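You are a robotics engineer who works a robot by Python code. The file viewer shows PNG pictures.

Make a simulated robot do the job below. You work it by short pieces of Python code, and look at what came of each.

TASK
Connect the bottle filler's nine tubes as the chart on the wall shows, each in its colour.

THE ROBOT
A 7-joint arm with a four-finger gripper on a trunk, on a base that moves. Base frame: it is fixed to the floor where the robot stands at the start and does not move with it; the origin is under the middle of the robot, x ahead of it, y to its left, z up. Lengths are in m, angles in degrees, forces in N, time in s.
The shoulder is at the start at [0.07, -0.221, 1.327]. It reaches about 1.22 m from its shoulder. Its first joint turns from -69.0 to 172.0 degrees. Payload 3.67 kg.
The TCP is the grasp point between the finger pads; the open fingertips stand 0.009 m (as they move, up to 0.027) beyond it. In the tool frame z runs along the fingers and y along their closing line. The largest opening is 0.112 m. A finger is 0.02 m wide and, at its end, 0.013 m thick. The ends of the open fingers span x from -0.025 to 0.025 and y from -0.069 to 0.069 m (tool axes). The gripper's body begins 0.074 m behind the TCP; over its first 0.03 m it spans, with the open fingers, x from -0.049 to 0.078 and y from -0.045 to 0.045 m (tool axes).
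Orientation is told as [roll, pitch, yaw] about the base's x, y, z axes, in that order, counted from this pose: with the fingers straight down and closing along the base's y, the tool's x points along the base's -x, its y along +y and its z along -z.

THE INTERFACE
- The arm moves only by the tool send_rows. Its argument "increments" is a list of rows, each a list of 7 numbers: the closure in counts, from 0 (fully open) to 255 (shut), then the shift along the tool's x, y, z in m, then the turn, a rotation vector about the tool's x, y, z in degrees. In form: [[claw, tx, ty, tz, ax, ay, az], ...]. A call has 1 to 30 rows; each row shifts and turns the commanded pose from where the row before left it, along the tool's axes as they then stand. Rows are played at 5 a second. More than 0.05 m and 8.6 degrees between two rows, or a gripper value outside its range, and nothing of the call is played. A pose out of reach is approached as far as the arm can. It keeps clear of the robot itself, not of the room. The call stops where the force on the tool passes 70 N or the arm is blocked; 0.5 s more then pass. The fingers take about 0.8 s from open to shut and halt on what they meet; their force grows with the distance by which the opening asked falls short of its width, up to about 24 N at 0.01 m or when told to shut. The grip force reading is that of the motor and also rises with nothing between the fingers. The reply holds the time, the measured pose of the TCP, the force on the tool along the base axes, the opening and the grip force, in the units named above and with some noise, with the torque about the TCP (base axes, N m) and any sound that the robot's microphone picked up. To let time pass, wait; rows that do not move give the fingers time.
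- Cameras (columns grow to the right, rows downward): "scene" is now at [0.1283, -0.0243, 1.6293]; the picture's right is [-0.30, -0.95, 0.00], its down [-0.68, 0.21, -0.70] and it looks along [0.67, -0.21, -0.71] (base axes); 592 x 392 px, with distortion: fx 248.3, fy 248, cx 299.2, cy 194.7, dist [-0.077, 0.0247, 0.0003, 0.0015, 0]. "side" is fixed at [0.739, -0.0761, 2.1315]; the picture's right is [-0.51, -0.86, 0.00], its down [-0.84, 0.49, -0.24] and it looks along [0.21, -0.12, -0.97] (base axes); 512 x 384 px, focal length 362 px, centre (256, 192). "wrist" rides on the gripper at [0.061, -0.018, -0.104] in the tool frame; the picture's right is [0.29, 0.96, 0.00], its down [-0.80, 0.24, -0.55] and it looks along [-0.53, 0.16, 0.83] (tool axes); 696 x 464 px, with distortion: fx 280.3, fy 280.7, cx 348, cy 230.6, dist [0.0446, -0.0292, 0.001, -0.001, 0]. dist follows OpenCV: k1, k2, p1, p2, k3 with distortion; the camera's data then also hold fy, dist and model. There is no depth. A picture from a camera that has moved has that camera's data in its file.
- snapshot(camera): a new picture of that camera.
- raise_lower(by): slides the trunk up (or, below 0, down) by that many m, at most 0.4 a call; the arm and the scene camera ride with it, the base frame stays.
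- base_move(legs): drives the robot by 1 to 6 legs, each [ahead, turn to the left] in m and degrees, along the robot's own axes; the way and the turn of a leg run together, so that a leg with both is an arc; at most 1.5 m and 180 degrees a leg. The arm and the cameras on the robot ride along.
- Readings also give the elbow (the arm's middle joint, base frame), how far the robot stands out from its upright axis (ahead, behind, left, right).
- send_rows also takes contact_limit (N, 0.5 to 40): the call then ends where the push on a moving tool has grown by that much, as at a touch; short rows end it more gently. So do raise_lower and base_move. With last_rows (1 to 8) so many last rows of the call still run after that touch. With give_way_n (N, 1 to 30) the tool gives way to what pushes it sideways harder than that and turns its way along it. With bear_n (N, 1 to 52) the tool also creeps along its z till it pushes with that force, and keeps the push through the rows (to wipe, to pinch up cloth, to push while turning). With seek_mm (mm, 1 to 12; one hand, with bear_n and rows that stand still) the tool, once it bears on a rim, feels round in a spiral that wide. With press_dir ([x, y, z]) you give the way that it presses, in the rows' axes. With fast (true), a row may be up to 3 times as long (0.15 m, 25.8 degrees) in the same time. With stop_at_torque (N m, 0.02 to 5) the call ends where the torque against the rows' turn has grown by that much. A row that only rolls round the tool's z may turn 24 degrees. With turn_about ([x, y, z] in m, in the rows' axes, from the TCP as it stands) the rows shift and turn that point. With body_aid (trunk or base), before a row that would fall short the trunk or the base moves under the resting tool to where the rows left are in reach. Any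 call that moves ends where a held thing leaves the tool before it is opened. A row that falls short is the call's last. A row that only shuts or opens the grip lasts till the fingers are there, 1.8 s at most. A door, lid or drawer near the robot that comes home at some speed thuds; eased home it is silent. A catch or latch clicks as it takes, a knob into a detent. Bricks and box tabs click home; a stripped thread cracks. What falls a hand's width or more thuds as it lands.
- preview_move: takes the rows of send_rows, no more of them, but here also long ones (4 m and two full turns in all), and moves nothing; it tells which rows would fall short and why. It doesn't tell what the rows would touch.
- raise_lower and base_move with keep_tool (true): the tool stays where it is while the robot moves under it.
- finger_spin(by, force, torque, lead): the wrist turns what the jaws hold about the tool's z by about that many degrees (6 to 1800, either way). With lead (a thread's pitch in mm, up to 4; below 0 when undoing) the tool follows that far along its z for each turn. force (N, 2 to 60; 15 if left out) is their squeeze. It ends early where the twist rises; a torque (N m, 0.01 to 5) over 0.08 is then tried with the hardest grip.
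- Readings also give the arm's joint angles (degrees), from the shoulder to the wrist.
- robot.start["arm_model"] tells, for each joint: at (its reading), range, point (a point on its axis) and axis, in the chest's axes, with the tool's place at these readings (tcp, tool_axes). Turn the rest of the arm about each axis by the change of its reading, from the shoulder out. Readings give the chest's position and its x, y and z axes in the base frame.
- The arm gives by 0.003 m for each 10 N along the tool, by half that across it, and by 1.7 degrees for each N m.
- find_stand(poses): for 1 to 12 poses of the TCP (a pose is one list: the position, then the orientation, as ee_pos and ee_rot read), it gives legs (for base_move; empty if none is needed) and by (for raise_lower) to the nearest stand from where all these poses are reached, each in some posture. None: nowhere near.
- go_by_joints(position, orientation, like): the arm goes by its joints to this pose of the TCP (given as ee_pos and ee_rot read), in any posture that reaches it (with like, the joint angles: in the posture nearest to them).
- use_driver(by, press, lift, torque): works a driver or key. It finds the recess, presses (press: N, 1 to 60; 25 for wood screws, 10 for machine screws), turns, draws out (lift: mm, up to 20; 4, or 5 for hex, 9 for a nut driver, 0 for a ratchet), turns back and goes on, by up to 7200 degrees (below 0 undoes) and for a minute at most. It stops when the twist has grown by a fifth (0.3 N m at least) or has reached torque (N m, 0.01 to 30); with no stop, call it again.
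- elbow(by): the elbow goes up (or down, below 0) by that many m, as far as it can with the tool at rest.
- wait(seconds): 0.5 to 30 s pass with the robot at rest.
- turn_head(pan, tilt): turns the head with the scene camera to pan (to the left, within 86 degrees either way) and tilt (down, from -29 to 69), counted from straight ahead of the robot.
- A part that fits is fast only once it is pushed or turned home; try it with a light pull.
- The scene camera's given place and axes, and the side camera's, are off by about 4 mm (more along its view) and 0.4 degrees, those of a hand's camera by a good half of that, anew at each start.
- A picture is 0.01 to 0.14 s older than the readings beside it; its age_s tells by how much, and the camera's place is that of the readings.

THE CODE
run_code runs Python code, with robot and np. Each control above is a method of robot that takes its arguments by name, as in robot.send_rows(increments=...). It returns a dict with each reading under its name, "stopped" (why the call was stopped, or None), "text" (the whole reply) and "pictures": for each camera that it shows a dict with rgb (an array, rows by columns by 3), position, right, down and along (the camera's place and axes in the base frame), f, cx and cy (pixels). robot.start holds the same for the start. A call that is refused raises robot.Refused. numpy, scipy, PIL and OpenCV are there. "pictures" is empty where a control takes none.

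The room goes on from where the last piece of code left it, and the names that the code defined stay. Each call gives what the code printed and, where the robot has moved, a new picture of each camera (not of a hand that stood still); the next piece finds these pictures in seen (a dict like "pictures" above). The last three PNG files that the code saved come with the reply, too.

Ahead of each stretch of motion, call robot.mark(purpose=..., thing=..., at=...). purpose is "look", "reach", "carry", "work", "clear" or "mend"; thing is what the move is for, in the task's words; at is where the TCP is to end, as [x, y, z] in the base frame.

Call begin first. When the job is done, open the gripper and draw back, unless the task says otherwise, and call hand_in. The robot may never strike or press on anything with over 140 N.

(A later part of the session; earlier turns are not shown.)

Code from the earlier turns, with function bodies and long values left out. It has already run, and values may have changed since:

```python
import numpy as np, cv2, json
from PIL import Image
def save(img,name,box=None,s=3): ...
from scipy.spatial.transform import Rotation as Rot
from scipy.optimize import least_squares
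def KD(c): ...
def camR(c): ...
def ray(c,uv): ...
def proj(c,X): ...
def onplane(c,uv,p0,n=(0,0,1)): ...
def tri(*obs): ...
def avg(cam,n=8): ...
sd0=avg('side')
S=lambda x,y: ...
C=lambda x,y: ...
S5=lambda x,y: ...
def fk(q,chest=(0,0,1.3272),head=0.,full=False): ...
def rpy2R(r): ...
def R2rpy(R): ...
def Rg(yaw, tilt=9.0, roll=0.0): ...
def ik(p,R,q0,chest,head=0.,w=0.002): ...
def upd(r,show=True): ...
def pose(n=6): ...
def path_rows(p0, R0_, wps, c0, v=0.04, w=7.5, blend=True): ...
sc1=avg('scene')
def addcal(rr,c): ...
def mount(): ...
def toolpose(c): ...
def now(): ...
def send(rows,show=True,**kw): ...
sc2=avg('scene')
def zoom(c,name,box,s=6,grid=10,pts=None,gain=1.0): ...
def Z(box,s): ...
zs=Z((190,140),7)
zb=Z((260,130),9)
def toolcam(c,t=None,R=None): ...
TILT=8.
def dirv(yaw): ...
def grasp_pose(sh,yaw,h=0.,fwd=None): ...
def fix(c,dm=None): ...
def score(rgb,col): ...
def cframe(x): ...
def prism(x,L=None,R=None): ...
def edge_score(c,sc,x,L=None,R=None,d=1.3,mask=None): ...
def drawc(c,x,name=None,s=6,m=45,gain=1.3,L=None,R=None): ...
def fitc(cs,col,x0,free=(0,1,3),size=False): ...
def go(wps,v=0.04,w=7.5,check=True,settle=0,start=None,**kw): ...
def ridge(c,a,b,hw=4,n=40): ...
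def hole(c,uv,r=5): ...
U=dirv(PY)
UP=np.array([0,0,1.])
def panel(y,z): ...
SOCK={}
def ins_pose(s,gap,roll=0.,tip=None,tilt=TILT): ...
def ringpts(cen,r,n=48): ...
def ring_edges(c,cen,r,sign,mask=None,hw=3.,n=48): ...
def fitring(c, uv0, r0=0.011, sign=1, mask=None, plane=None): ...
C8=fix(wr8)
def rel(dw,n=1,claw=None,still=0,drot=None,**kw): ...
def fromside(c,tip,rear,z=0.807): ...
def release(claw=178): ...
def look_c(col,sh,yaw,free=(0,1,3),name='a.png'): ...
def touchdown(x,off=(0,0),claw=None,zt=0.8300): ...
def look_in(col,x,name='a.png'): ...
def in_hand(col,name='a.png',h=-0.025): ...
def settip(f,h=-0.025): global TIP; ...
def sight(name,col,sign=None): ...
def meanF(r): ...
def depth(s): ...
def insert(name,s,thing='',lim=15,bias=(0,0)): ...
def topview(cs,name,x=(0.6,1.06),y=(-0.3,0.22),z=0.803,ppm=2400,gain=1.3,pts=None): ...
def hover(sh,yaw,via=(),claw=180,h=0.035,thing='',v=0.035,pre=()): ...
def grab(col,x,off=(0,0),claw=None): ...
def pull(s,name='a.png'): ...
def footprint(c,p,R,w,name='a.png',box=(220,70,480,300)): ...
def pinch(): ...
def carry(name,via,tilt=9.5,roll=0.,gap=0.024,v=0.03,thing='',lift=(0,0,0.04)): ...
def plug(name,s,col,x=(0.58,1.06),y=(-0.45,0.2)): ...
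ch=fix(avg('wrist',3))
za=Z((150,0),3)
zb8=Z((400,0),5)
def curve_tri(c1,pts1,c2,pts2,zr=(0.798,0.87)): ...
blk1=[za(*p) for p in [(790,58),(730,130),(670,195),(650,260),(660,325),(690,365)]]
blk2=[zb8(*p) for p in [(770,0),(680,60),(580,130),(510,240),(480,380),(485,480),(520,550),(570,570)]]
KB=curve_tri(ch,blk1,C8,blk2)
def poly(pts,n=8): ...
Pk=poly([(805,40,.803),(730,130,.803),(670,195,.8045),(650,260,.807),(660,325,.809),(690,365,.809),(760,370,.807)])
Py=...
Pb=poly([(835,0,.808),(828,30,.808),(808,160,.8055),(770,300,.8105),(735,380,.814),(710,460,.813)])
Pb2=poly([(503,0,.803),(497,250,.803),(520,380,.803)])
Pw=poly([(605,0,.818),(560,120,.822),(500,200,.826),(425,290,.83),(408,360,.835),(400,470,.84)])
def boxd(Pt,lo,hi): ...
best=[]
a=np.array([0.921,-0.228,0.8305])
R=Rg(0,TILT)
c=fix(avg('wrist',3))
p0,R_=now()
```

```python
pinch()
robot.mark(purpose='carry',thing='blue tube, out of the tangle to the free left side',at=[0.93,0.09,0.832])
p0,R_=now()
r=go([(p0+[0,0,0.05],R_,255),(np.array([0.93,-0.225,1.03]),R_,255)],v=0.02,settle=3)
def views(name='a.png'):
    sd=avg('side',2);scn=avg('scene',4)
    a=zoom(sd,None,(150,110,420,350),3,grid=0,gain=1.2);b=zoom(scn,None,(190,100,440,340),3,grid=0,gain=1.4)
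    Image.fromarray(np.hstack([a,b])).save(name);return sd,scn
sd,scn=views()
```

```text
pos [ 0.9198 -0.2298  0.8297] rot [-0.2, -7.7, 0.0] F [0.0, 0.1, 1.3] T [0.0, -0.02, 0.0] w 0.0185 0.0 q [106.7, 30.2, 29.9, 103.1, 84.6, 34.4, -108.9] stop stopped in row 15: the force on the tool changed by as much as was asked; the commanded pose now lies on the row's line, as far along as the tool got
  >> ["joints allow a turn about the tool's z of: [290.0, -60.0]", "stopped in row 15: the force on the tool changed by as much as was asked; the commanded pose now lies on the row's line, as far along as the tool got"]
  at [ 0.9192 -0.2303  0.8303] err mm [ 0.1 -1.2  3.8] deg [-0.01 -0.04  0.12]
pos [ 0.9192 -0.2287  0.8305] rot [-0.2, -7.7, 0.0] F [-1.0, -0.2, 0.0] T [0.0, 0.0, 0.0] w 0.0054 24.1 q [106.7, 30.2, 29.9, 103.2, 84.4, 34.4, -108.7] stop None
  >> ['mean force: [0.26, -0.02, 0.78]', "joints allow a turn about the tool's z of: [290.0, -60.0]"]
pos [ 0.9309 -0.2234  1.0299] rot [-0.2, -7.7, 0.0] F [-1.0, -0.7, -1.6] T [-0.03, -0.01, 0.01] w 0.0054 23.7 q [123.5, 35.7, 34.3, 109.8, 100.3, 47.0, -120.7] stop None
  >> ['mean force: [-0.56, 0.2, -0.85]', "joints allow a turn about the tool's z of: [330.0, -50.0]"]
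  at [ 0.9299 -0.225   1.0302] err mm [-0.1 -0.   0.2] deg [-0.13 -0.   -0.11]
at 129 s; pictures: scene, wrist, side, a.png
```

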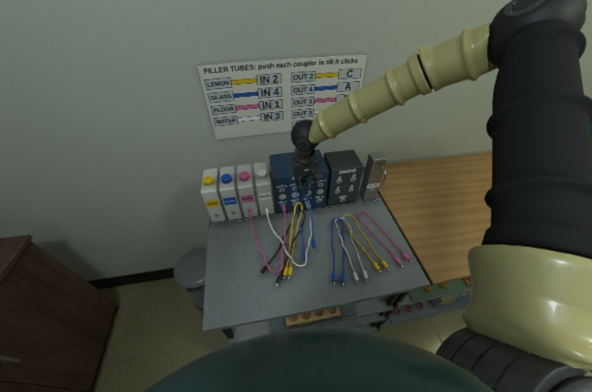

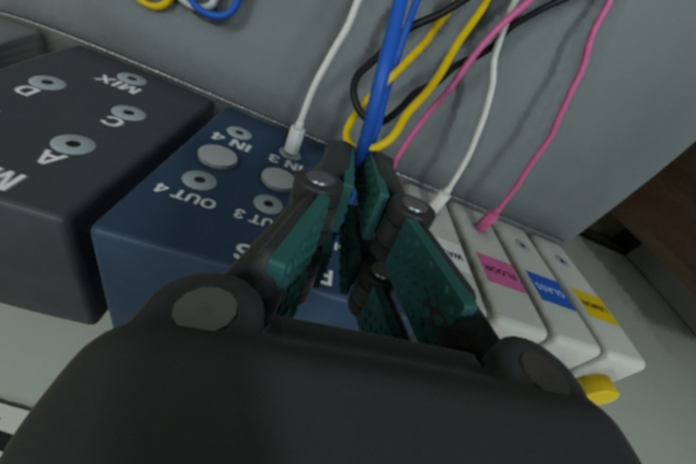

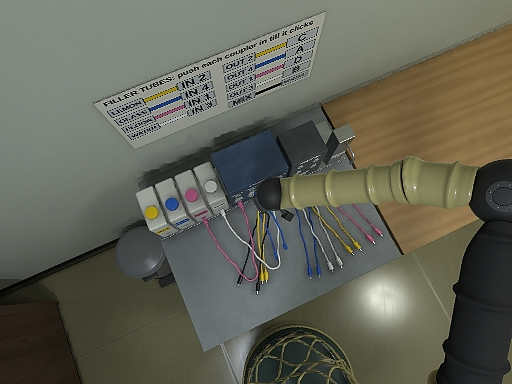

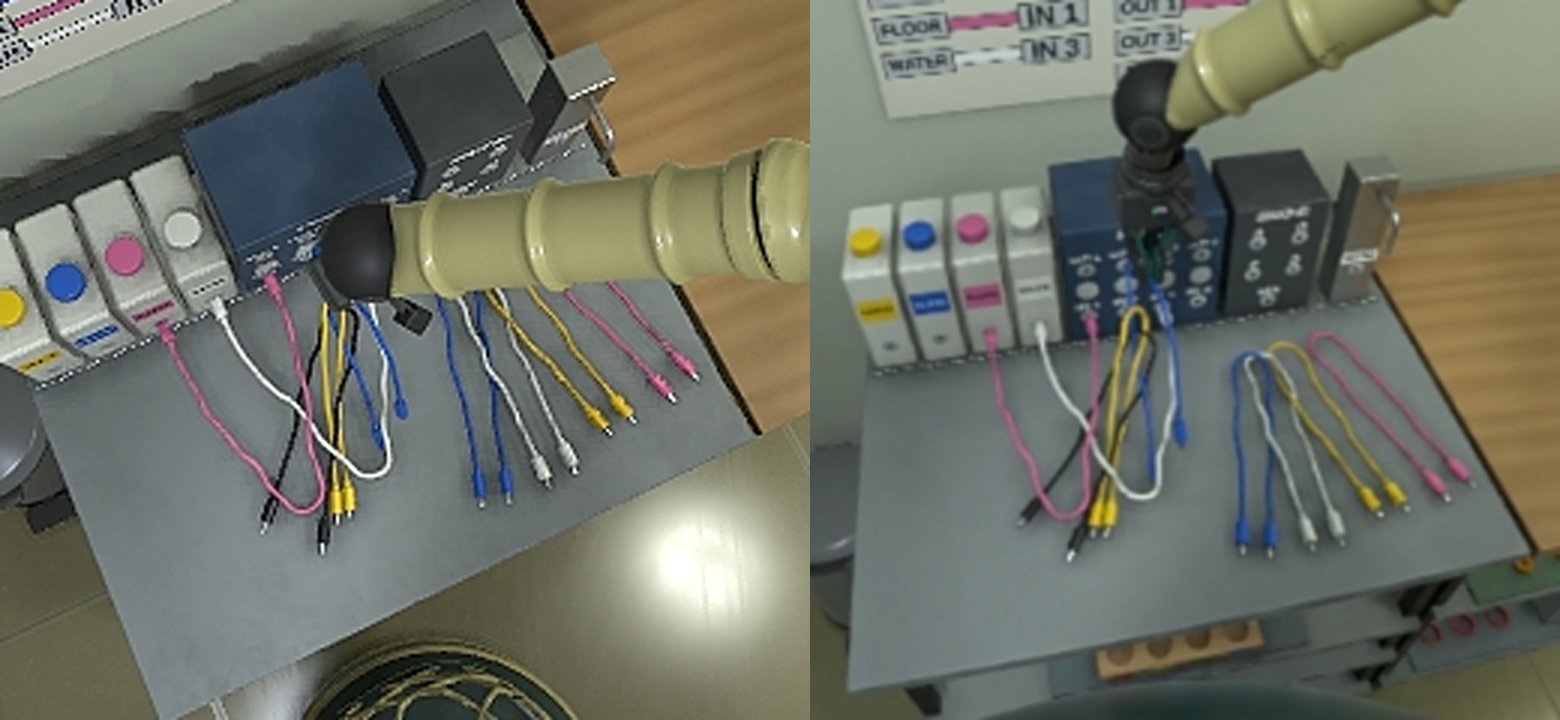

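```python
p0,R_=now()
r=go([(np.array([0.93,-0.225,1.17]),R_,255)],v=0.02,settle=3)
sd,scn=views()
```

```text
pos [ 0.9292 -0.2241  1.1693] rot [-0.2, -7.7, -0.1] F [0.7, 0.0, -0.2] T [-0.01, 0.0, 0.02] w 0.0054 23.3 q [133.7, 38.8, 38.6, 110.3, 110.1, 57.7, -127.3] stop None
  >> ['mean force: [-0.11, -0.14, -0.81]', "joints allow a turn about the tool's z of: [330.0, -40.0]"]
  at [ 0.929  -0.2262  1.1693] err mm [-1.  -1.2 -0.7] deg [ 0.   -0.06  0.13]
at 134 s; pictures: scene, wrist, side, a.png
```

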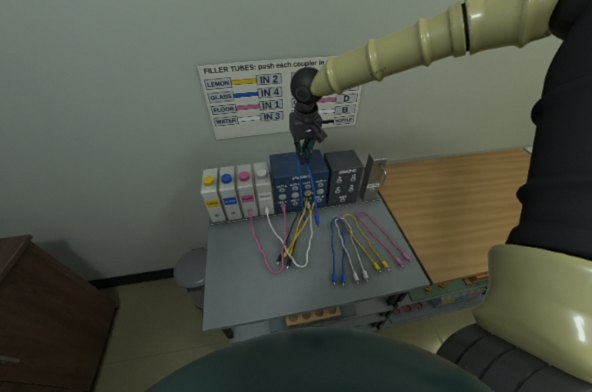

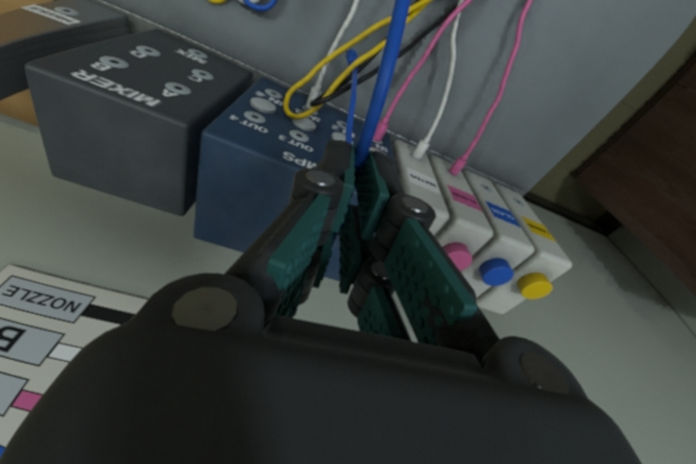

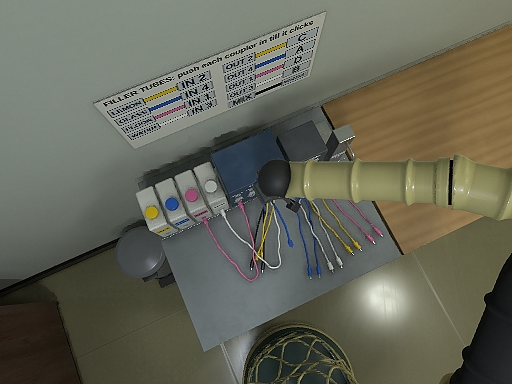

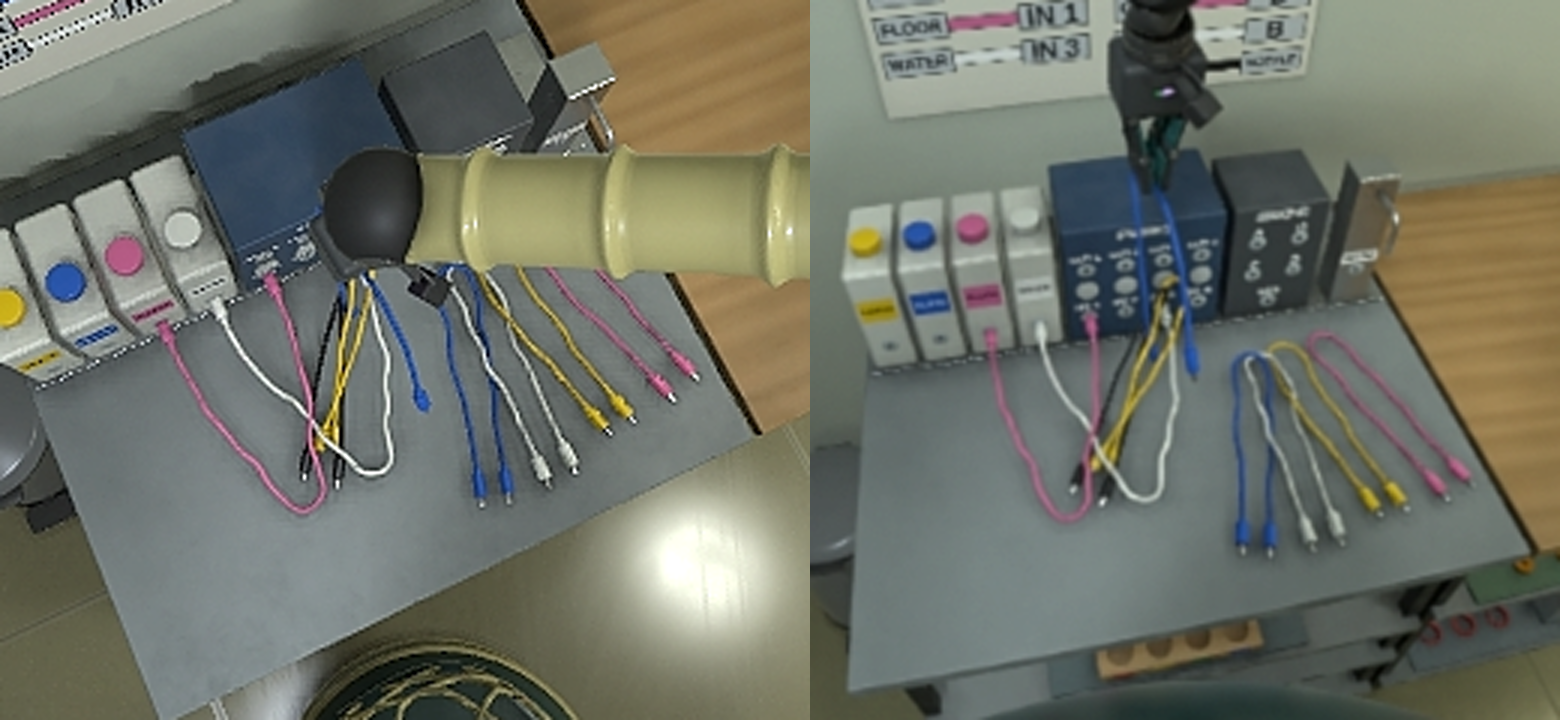

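```python
c=fix(avg('wrist',4));zoom(c,'a.png',(260,0,480,170),6,gain=1.7)
zoom(scn,'b.png',(260,150,340,280),9,gain=1.7)
print(tri((c,(352,56)),(scn,(305,218))),tri((c,(289,108)),(scn,(309.5,193.5))))
```

```text
(array([ 0.9223, -0.2357,  0.8554]), [0.0, 0.0]) (array([ 0.9884, -0.285 ,  0.9159]), [0.0088, 0.0088])
at 134 s; pictures: a.png, b.png
```

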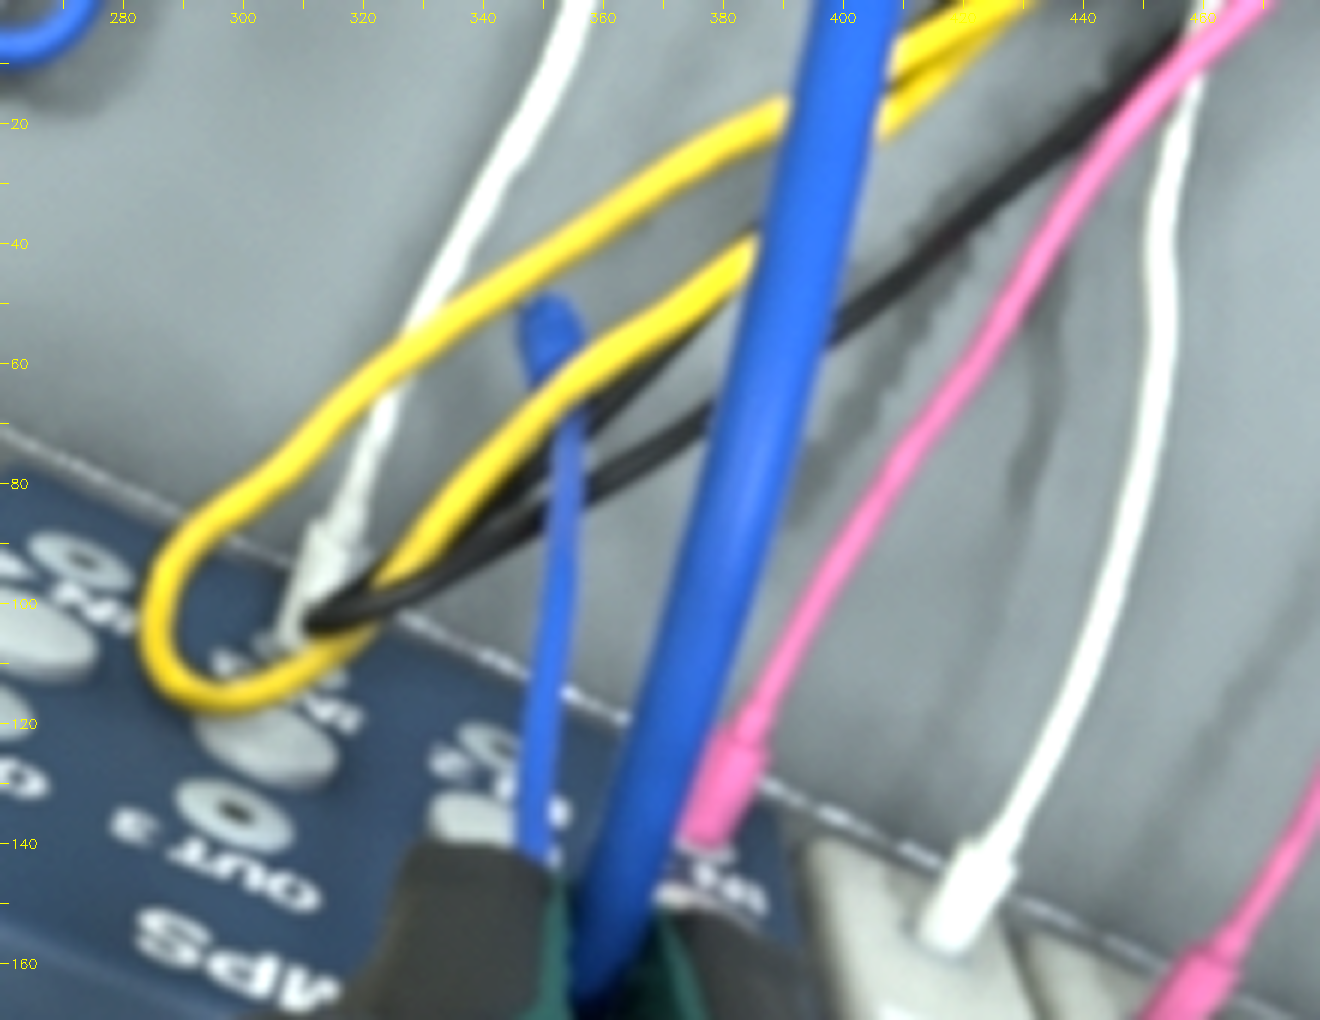

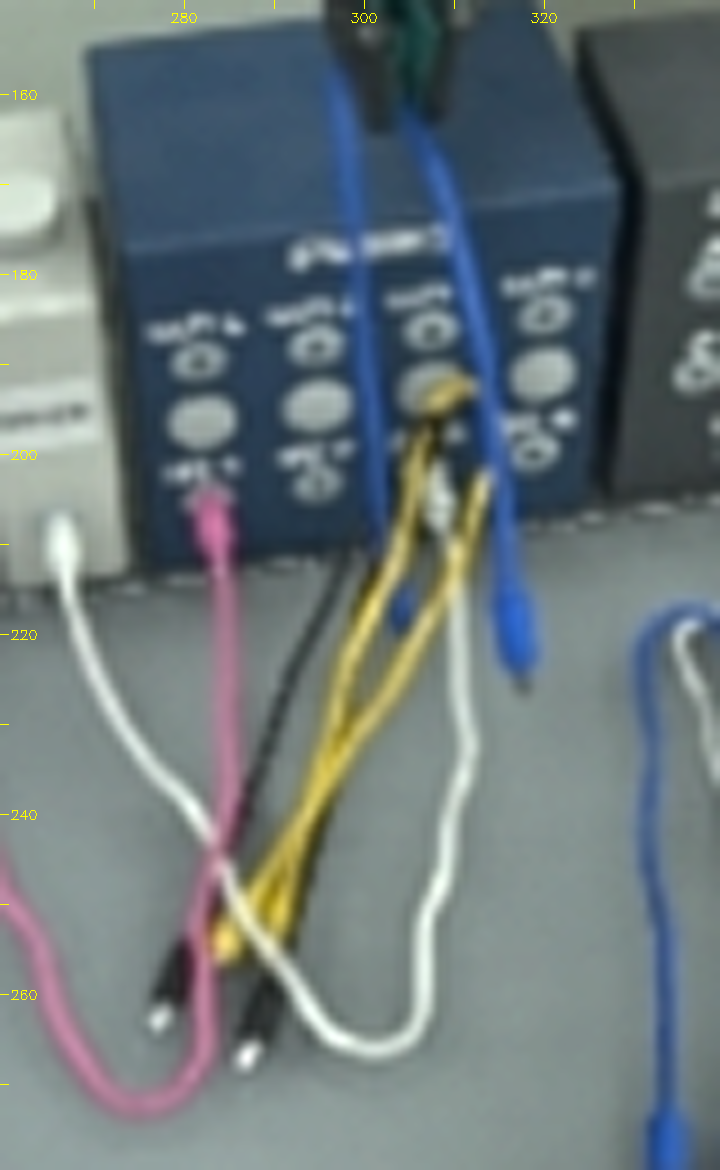

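```python
p0,R_=now()
r=go([(np.array([0.92,-0.222,1.28]),R_,255)],v=0.02,settle=3)
sd,scn=views()
c=fix(avg('wrist',4));zoom(c,'b.png',(260,0,480,170),5,gain=1.7)
```

```text
pos [ 0.9201 -0.2201  1.2802] rot [-0.2, -7.7, 0.1] F [0.9, 0.4, -0.7] T [-0.04, -0.03, 0.03] w 0.0054 23.8 q [140.8, 39.8, 42.3, 108.6, 117.1, 66.6, -130.9] stop None
  >> ['mean force: [-0.31, 0.0, 0.0]', "joints allow a turn about the tool's z of: [330.0, -40.0]"]
  at [ 0.9218 -0.2233  1.2804] err mm [ 1.8 -1.3  0.4] deg [ 0.02  0.05 -0.09]
at 138 s; pictures: scene, wrist, side, a.png, b.png
```

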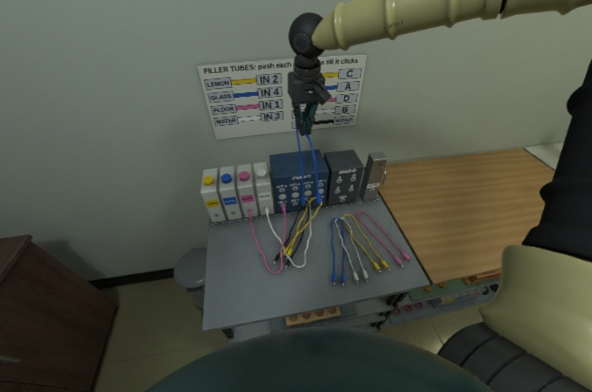

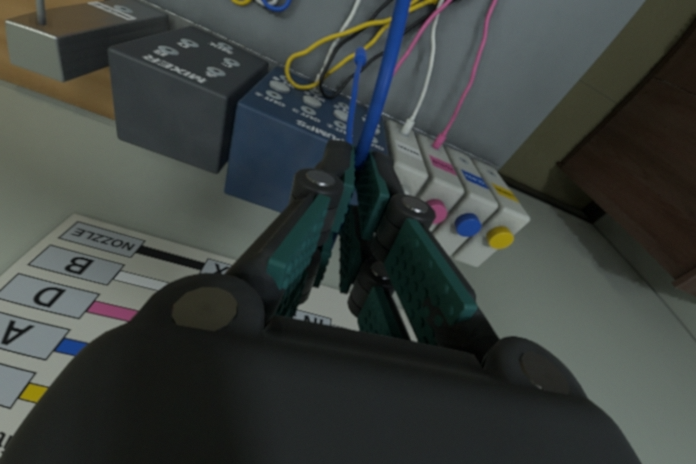

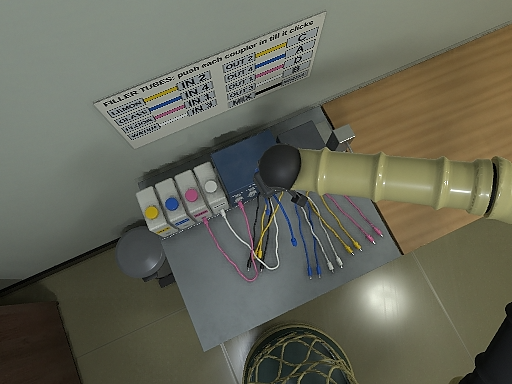

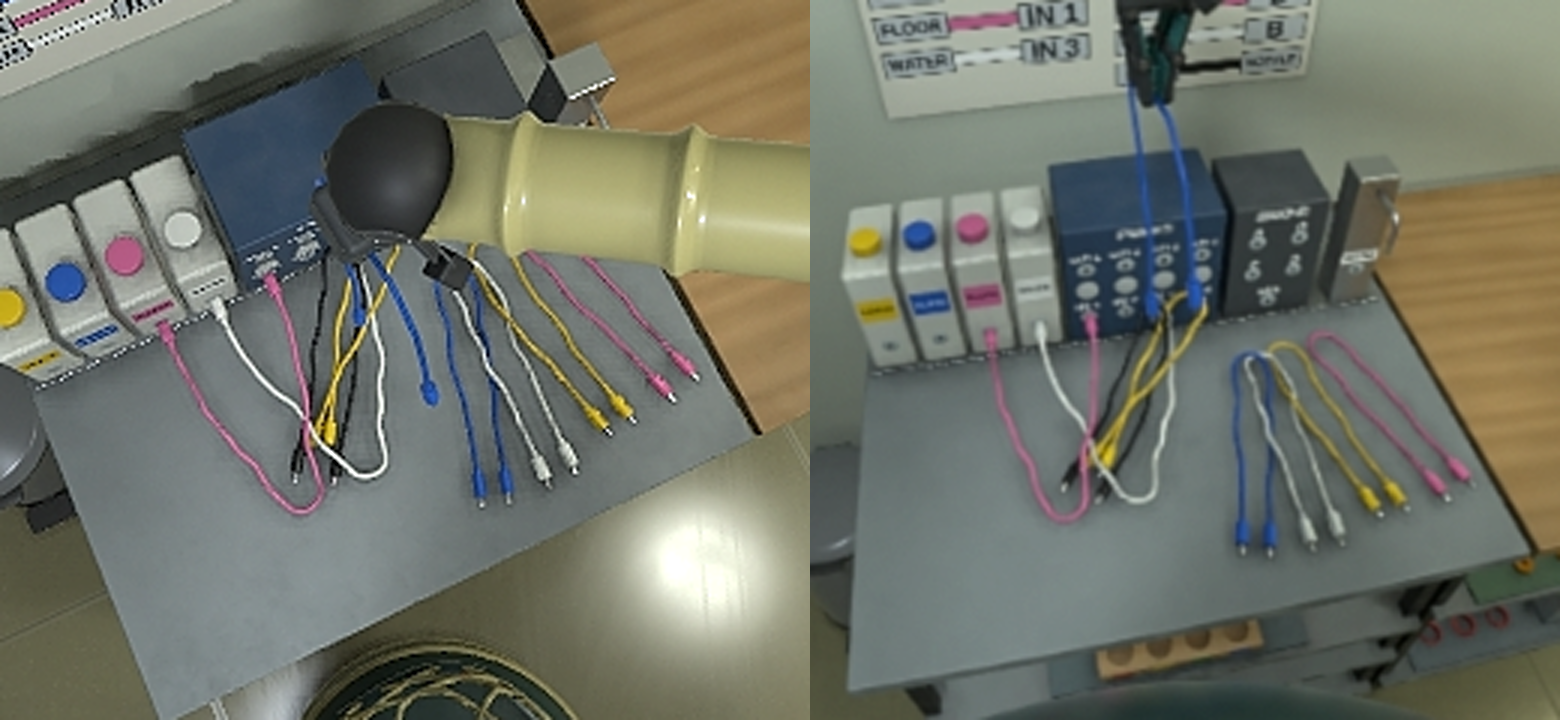

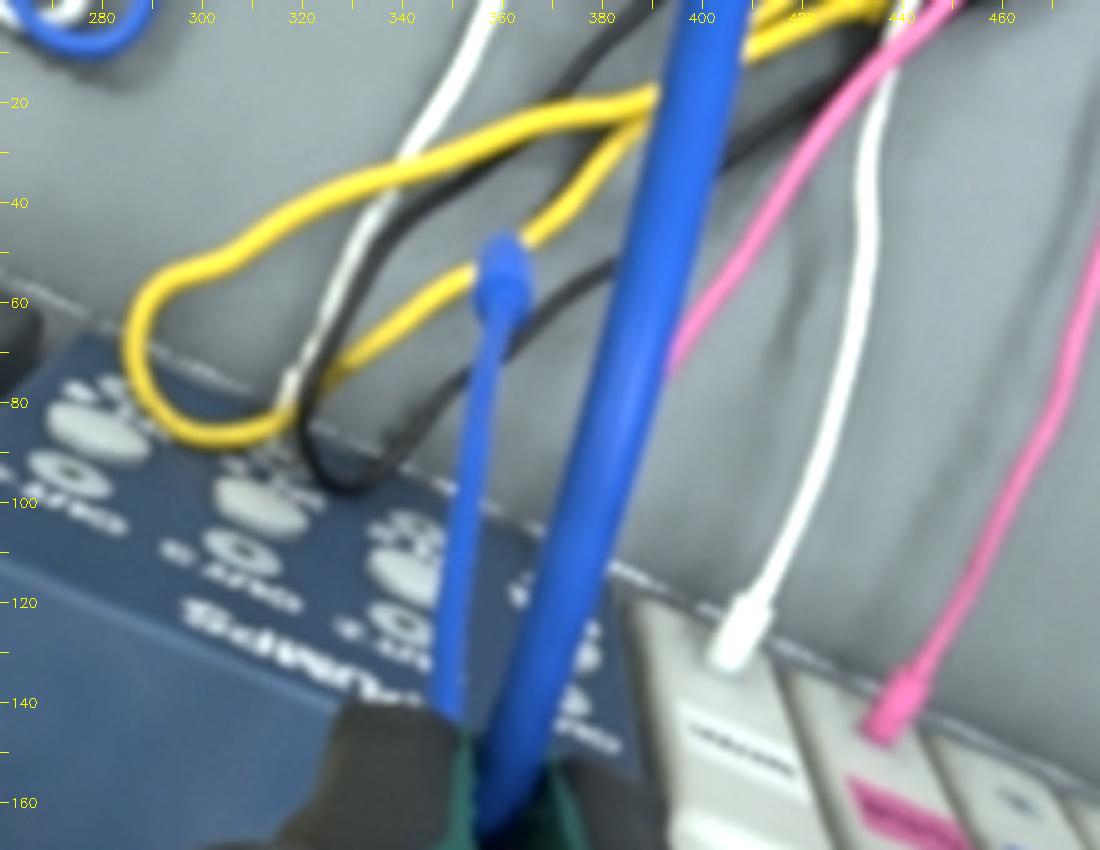

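```python
print(tri((c,(360,52)),(scn,(304.5,205))),tri((sd,(293.3,241)),(scn,(319,199))))
R=Rg(0,TILT)
wps=[(np.array([0.80,-0.02,1.26]),R,255),(np.array([0.70,0.115,1.20]),R,255),(np.array([0.705,0.12,1.14]),R,255)]
r=go(wps,v=0.025,settle=2)
sd,scn=views()
```

```text
(array([ 0.9094, -0.2257,  0.9503]), [0.0021, 0.0021]) (array([ 0.7826, -0.2257,  1.1095]), [0.0018, 0.0018])
pos [0.7011 0.1207 1.1417] rot [0.1, -7.9, 0.0] F [-1.2, 0.2, -0.3] T [0.01, -0.03, -0.02] w 0.0054 24.0 q [138.3, 2.5, 52.2, 124.9, 114.0, 42.5, -82.7] stop None
  >> ['mean force: [-0.08, 0.18, -0.5]', "joints allow a turn about the tool's z of: [120.0, -90.0]"]
  at [0.7024 0.1208 1.141 ] err mm [-2.6  0.8  1. ] deg [ 0.32  0.08 -0.03]
at 143 s; pictures: scene, wrist, side, a.png
```

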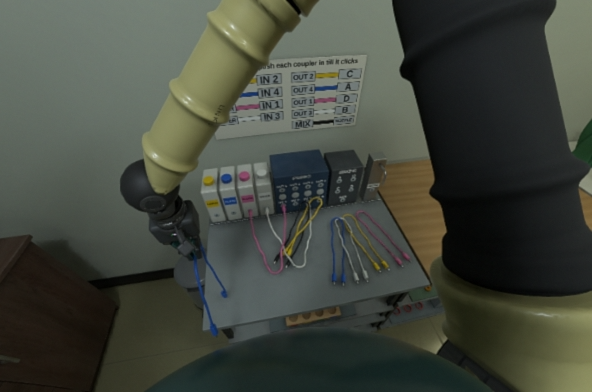

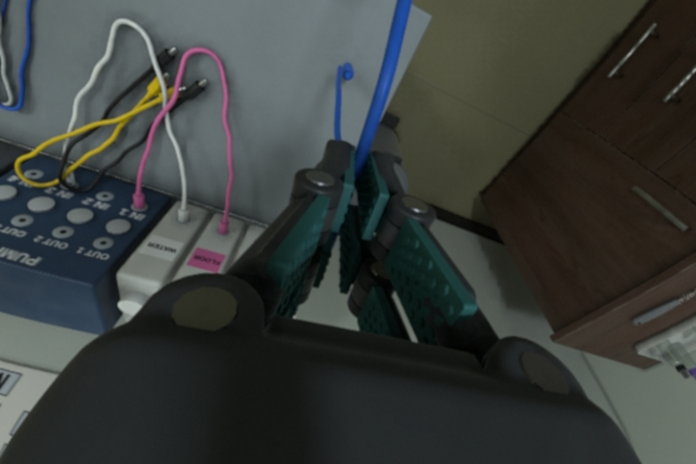

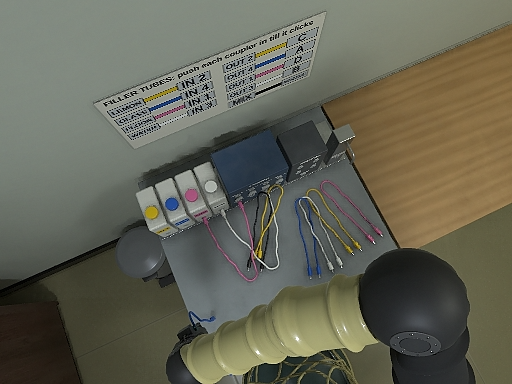

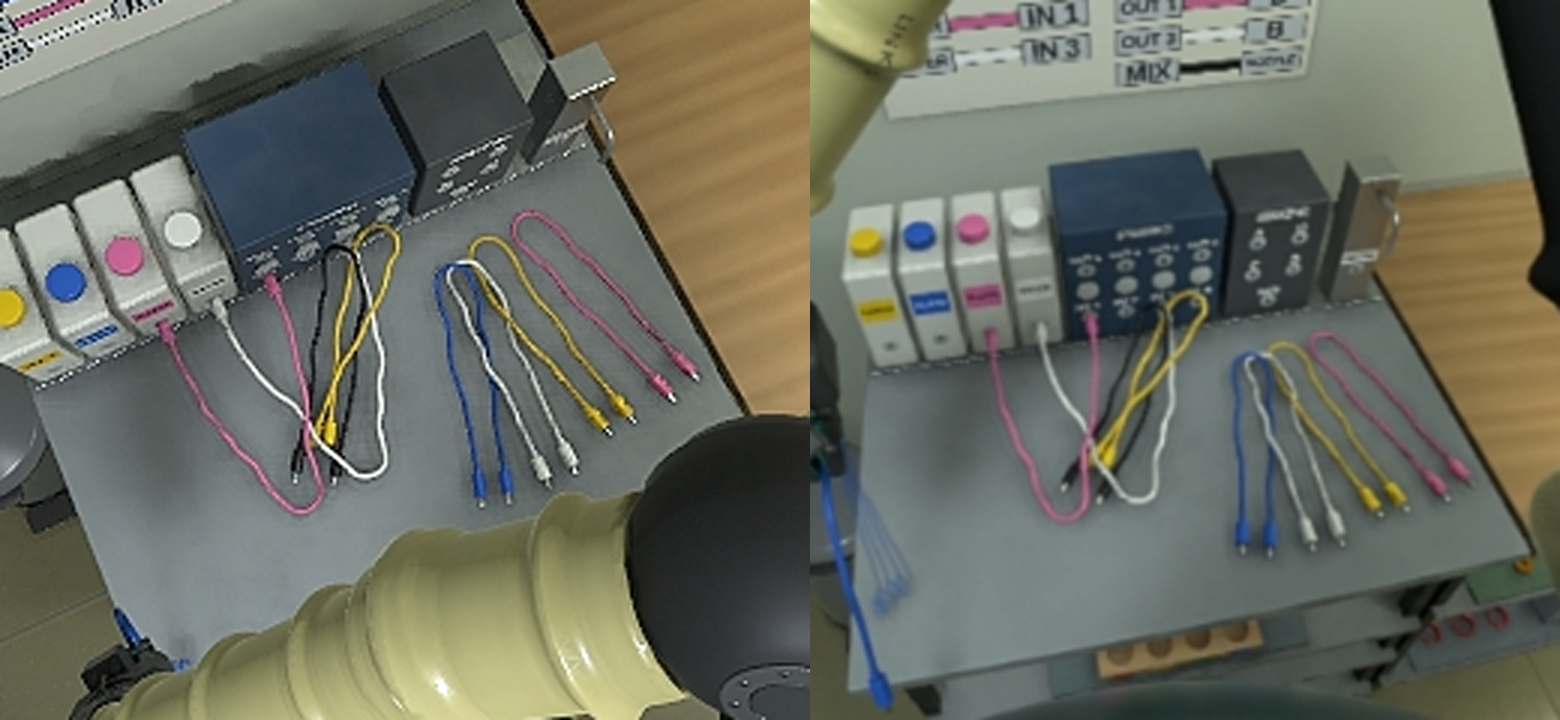

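```python
wps=[(np.array(a),R,255) for a in [(0.715,0.125,1.11),(0.79,0.115,1.05),(0.86,0.09,0.97),(0.905,0.07,0.89),(0.92,0.062,0.836)]]
r=go(wps,v=0.025,settle=1)
robot.mark(purpose='clear',thing='blue tube',at=[0.90,0.04,0.93])
r=send([[195,0,0,0,0,0,0]],show=False)
sd,scn=views()
```

```text
pos [0.9192 0.0633 0.8355] rot [-0.3, -7.8, 0.4] F [-0.5, 0.2, -0.1] T [0.03, -0.02, -0.01] w 0.0054 23.5 q [107.0, -2.0, 31.4, 94.2, 100.5, 31.5, -95.3] stop None
  >> ["joints allow a turn about the tool's z of: [310.0, -70.0]"]
  at [0.9189 0.0622 0.8349] err mm [-1.1  0.2 -1.1] deg [-0.32  0.15  0.31]
at 151 s; pictures: scene, wrist, side, a.png
```

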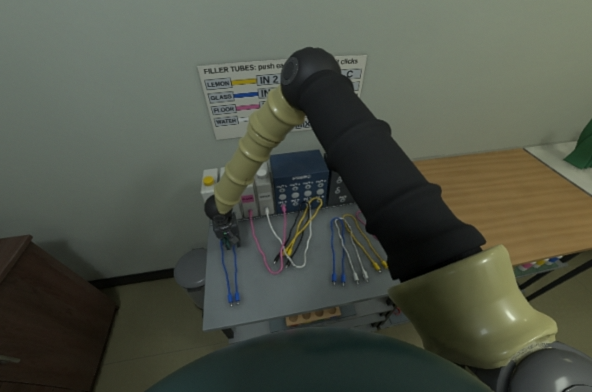

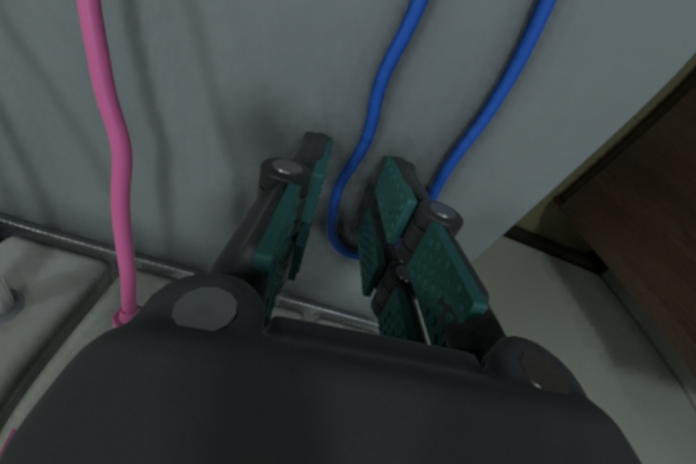

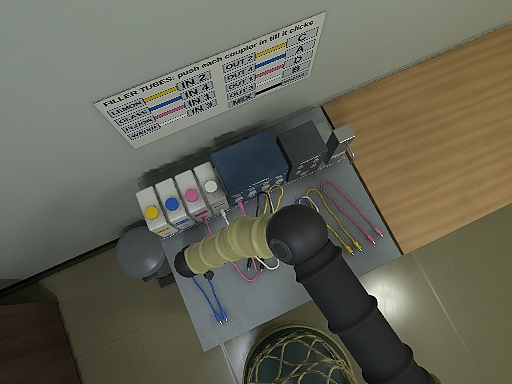

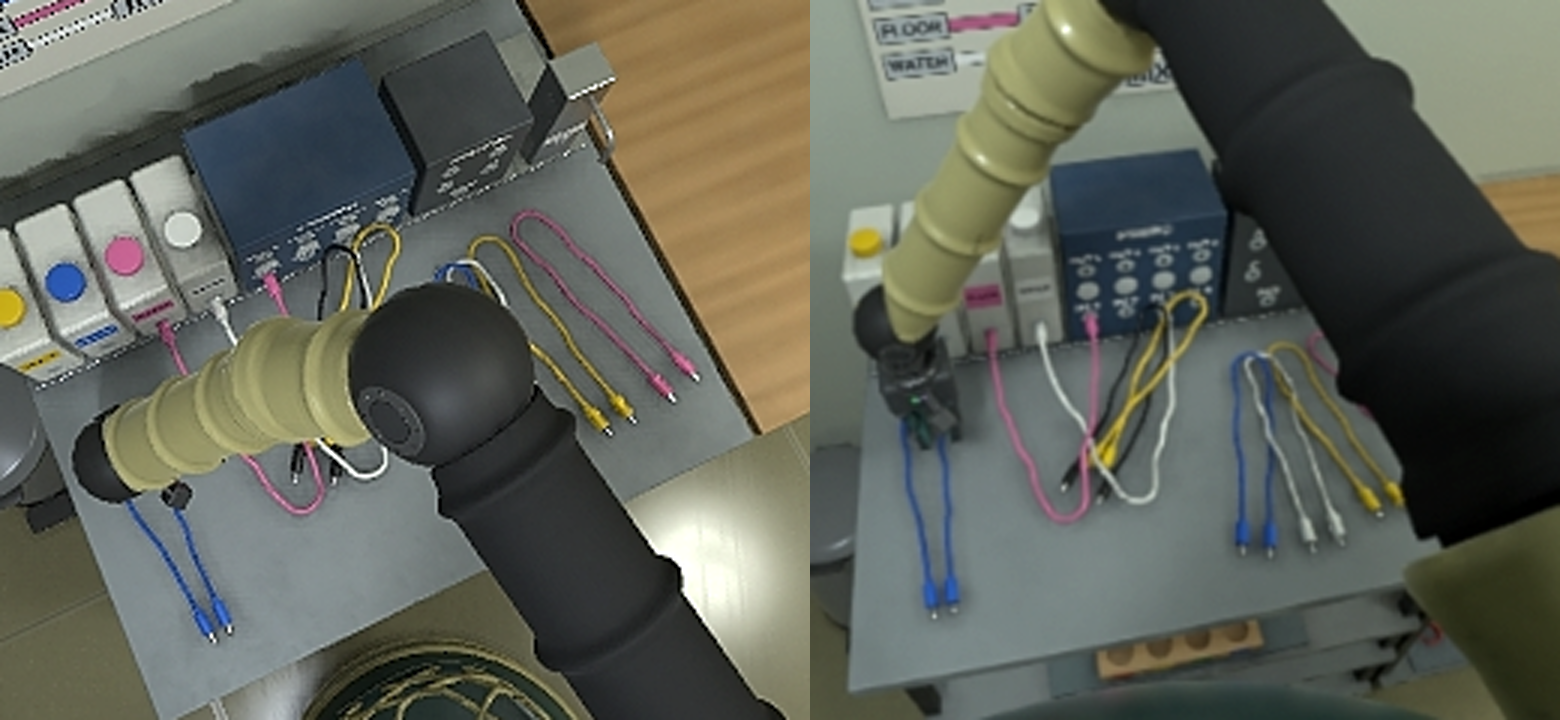

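```python
zoom(sd,'a.png',(240,175,300,225),14,gain=1.6);zoom(scn,'b.png',(270,190,330,280),11,gain=1.9)
for p,y in [([0.93,-0.76,0.83],-25),([0.62,-0.91,0.83],-90),([0.72,-0.68,0.83],-205),([0.62,-0.72,0.83],-270),([0.95,-0.78,1.2],-205),([0.62,-0.95,1.2],-270),([0.8,-0.3,1.42],-90)]:
    q,e=ik(np.array(p),Rg(y),np.array([105,60,35,100,85,40,-120 if y>-100 else 60.]),np.array([0.2,0,1.327]));print(p,y,q.round(0),round(e,3))
```

```text
[0.93, -0.76, 0.83] -25 [  96.   66.   44.   69.  105.   45. -156.] 0.0
[0.62, -0.91, 0.83] -90 [104.  99.  46.  84.  81.  58. -99.] 0.0
[0.72, -0.68, 0.83] -205 [110.  83.  34.  95.  96.  62.  33.] 0.0
[0.62, -0.72, 0.83] -270 [102. 101.  48. 101.  92.  61.  87.] 0.0
[0.95, -0.78, 1.2] -205 [120.  61.  47.  56. 113.  94.  13.] 0.0
[0.62, -0.95, 1.2] -270 [122. 100.  78.  74.  88. 110.  65.] 0.0
[0.8, -0.3, 1.42] -90 [162.  43.  35. 113. 127.  87. -48.] 0.0
at 151 s; pictures: a.png, b.png
```

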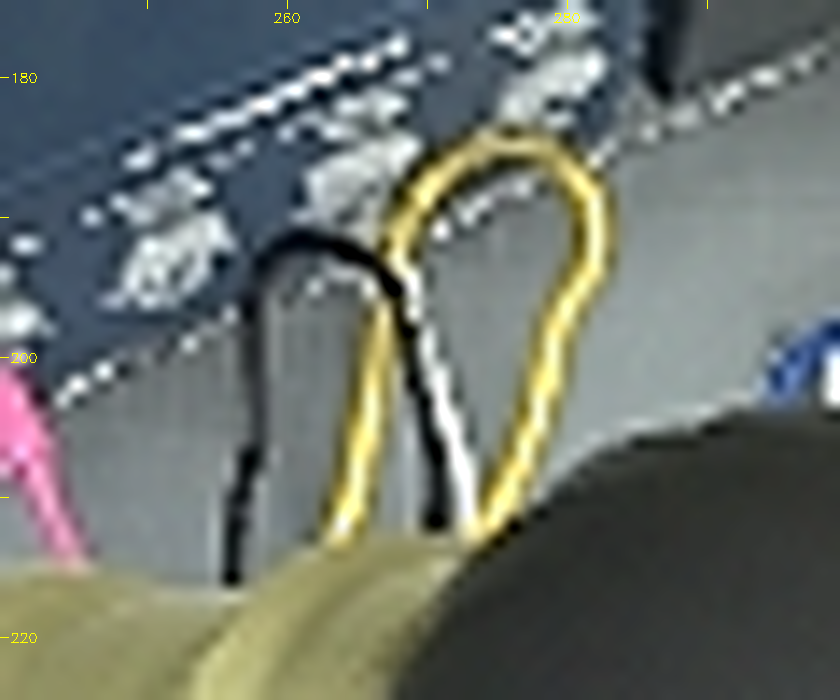

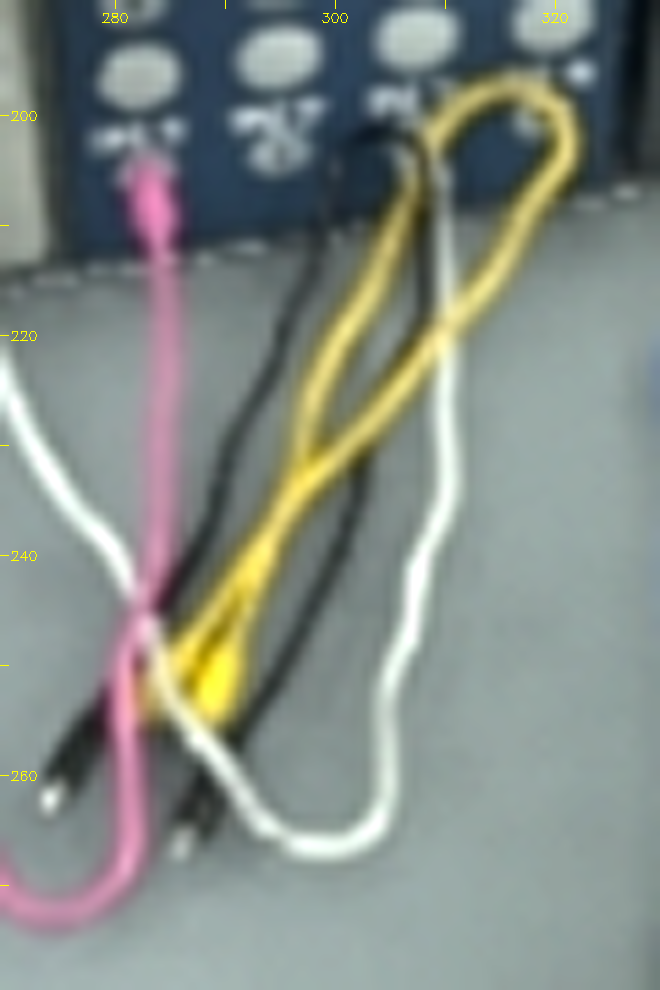

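```python
def adj(c,x):
    R=camR(c);d=dict(c);d['position']=c['position']+R@x[:3];d['right'],d['down'],d['along']=(R@Rot.from_rotvec(x[3:]).as_matrix()).T;return d
def calib(c,PP,sig=0.6):
    X=np.array([p for p,u in PP]);uv=np.array([u for p,u in PP])
    s=least_squares(lambda x:np.r_[((proj(adj(c,x),X)-uv)/sig).ravel(),x[:3]/0.004,x[3:]/np.radians(0.35)],np.zeros(6),x_scale=0.001);print(s.x[:3]*1000,np.degrees(s.x[3:]),np.abs(s.fun[:-6]).mean()*sig);return s.x
kk={'LEMON':zs(186,525),'GLASS':zs(304,510),'FLOOR':zs(421,492),'WATER':zs(535,477),'IN1':zs(651,456),'IN2':zs(738,445),'IN3':zs(822,430),'IN4':zs(906,421),'A':zs(1046,287),'B':zs(1144,272),'C':zs(1034,359),'D':zs(1130,344),'MIX':zs(1070,418)}
cw=np.array([0.9101,0.0585,0.807]);cp=np.array([0.8895,-0.0655,0.807])
XS=calib(sc1,[(SOCK[k],u) for k,u in kk.items()]+[(cw,zs(311,735)),(cp,zs(530,716))])
XD=calib(sd0,[(cw,S5(399,800)),(cp,S5(561,738)),(np.array([0.9005,0.0515,0.807])*0+np.array([0.9118,0.0639,0.807])*0+cw,S5(399,800)),(SOCK['C'],S5(891,362)),(SOCK['A'],S5(903,338)),(SOCK['B'],S5(978,305)),(SOCK['D'],S5(964,332)),(SOCK['MIX'],S5(915,369))],1.0)
def both():
    return adj(avg('side',2),XD),adj(avg('scene',4),XS)
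sd,scn=both()
print('kapex',tri((sd,(261.5,191.7)),(scn,(303.5,201.3))),'yapex',tri((sd,(276,184.7)),(scn,(315.3,197.3))))
z1=Z((240,175),14);z2_=Z((270,190),11)
print(curve_tri(sd,[z1(*p) for p in [(255,300),(255,380),(250,450),(236,520),(231,580)]],scn,[z2_(*p) for p in [(345,150),(330,200),(318,250),(290,310),(275,370),(235,440),(220,500),(200,545),(160,620)]],(0.80,0.9)))
print(curve_tri(sd,[z1(*p) for p in [(595,230),(560,330),(540,410),(500,510)]],scn,[z2_(*p) for p in [(570,130),(555,180),(520,225),(495,270),(450,325),(390,400),(310,475),(260,550)]],(0.80,0.9)))
for n,u in {'OUT1':zs(645,350),'OUT2':zs(737,338),'OUT3':zs(827,325),'OUT4':zs(915,314)}.items(): SOCK[n]=onplane(adj(sc1,XS),u,panel(0,0),U);print(n,SOCK[n])
SOCK['NOZZLE']=onplane(adj(sc2,XS),zb(1010,535),panel(0,0),U);print(SOCK['NOZZLE'])
```

```text
[0.5322 1.1462 6.1934] [-0.1883  0.0787  0.2087] 0.2549652415025056
[0.4138 0.9191 1.4631] [-0.1128  0.1249  0.3766] 0.3432806638373638
kapex (array([ 0.9979, -0.2554,  0.8639]), [0.0002, 0.0002]) yapex (array([ 0.9911, -0.3081,  0.8787]), [0.003, 0.003])
[[ 0.9971 -0.2391  0.835   0.0037]
 [ 0.9796 -0.2287  0.8295  0.0085]
 [ 0.9643 -0.218   0.829   0.0066]
 [ 0.9518 -0.2063  0.819   0.0083]
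 [ 0.9404 -0.1979  0.808   0.0157]]
[[ 0.9607 -0.3186  0.8725  0.0106]
 [ 0.9453 -0.2996  0.858   0.0154]
 [ 0.9301 -0.2841  0.858   0.0094]
 [ 0.9138 -0.2624  0.8525  0.0009]]
OUT1 [ 1.0124 -0.1693  0.9437]
OUT2 [ 1.0064 -0.2212  0.9432]
OUT3 [ 1.0005 -0.2725  0.9438]
OUT4 [ 0.9946 -0.3235  0.9431]
[ 0.9675 -0.5579  0.8735]
at 151 s; pictures: none, as the robot has not moved
```

```python
p0,R_=now();R=Rg(-46,14)
a=np.array([0.938,-0.294,0.882])
robot.mark(purpose='reach',thing='yellow tube, near its bend',at=[float(k) for k in a])
r=go([(p0+[-0.01,0,0.05],R_,195),(np.array([0.89,-0.04,0.94]),Rg(-15,10),200),(np.array([0.91,-0.24,0.945]),R,200),(a+UP*0.04,R,200)],v=0.035,settle=2)
c=fix(avg('wrist',3));zoom(c,'a.png',(150,0,550,320),3,gain=1.4)
```

```text
pos [ 0.9393 -0.2936  0.9222] rot [0.3, -14.0, -46.0] F [-0.2, 0.4, 1.1] T [-0.01, 0.0, 0.0] w 0.0245 0.1 q [122.3, 17.7, 11.5, 106.2, 97.2, 27.1, -66.1] stop None
  >> ['mean force: [-0.04, -0.15, 0.22]', "joints allow a turn about the tool's z of: [290.0, -100.0]"]
  at [ 0.9388 -0.293   0.9212] err mm [ 0.8  1.  -0.8] deg [ 0.3  -0.19  0.  ]
at 154 s; pictures: scene, wrist, side, a.png
```

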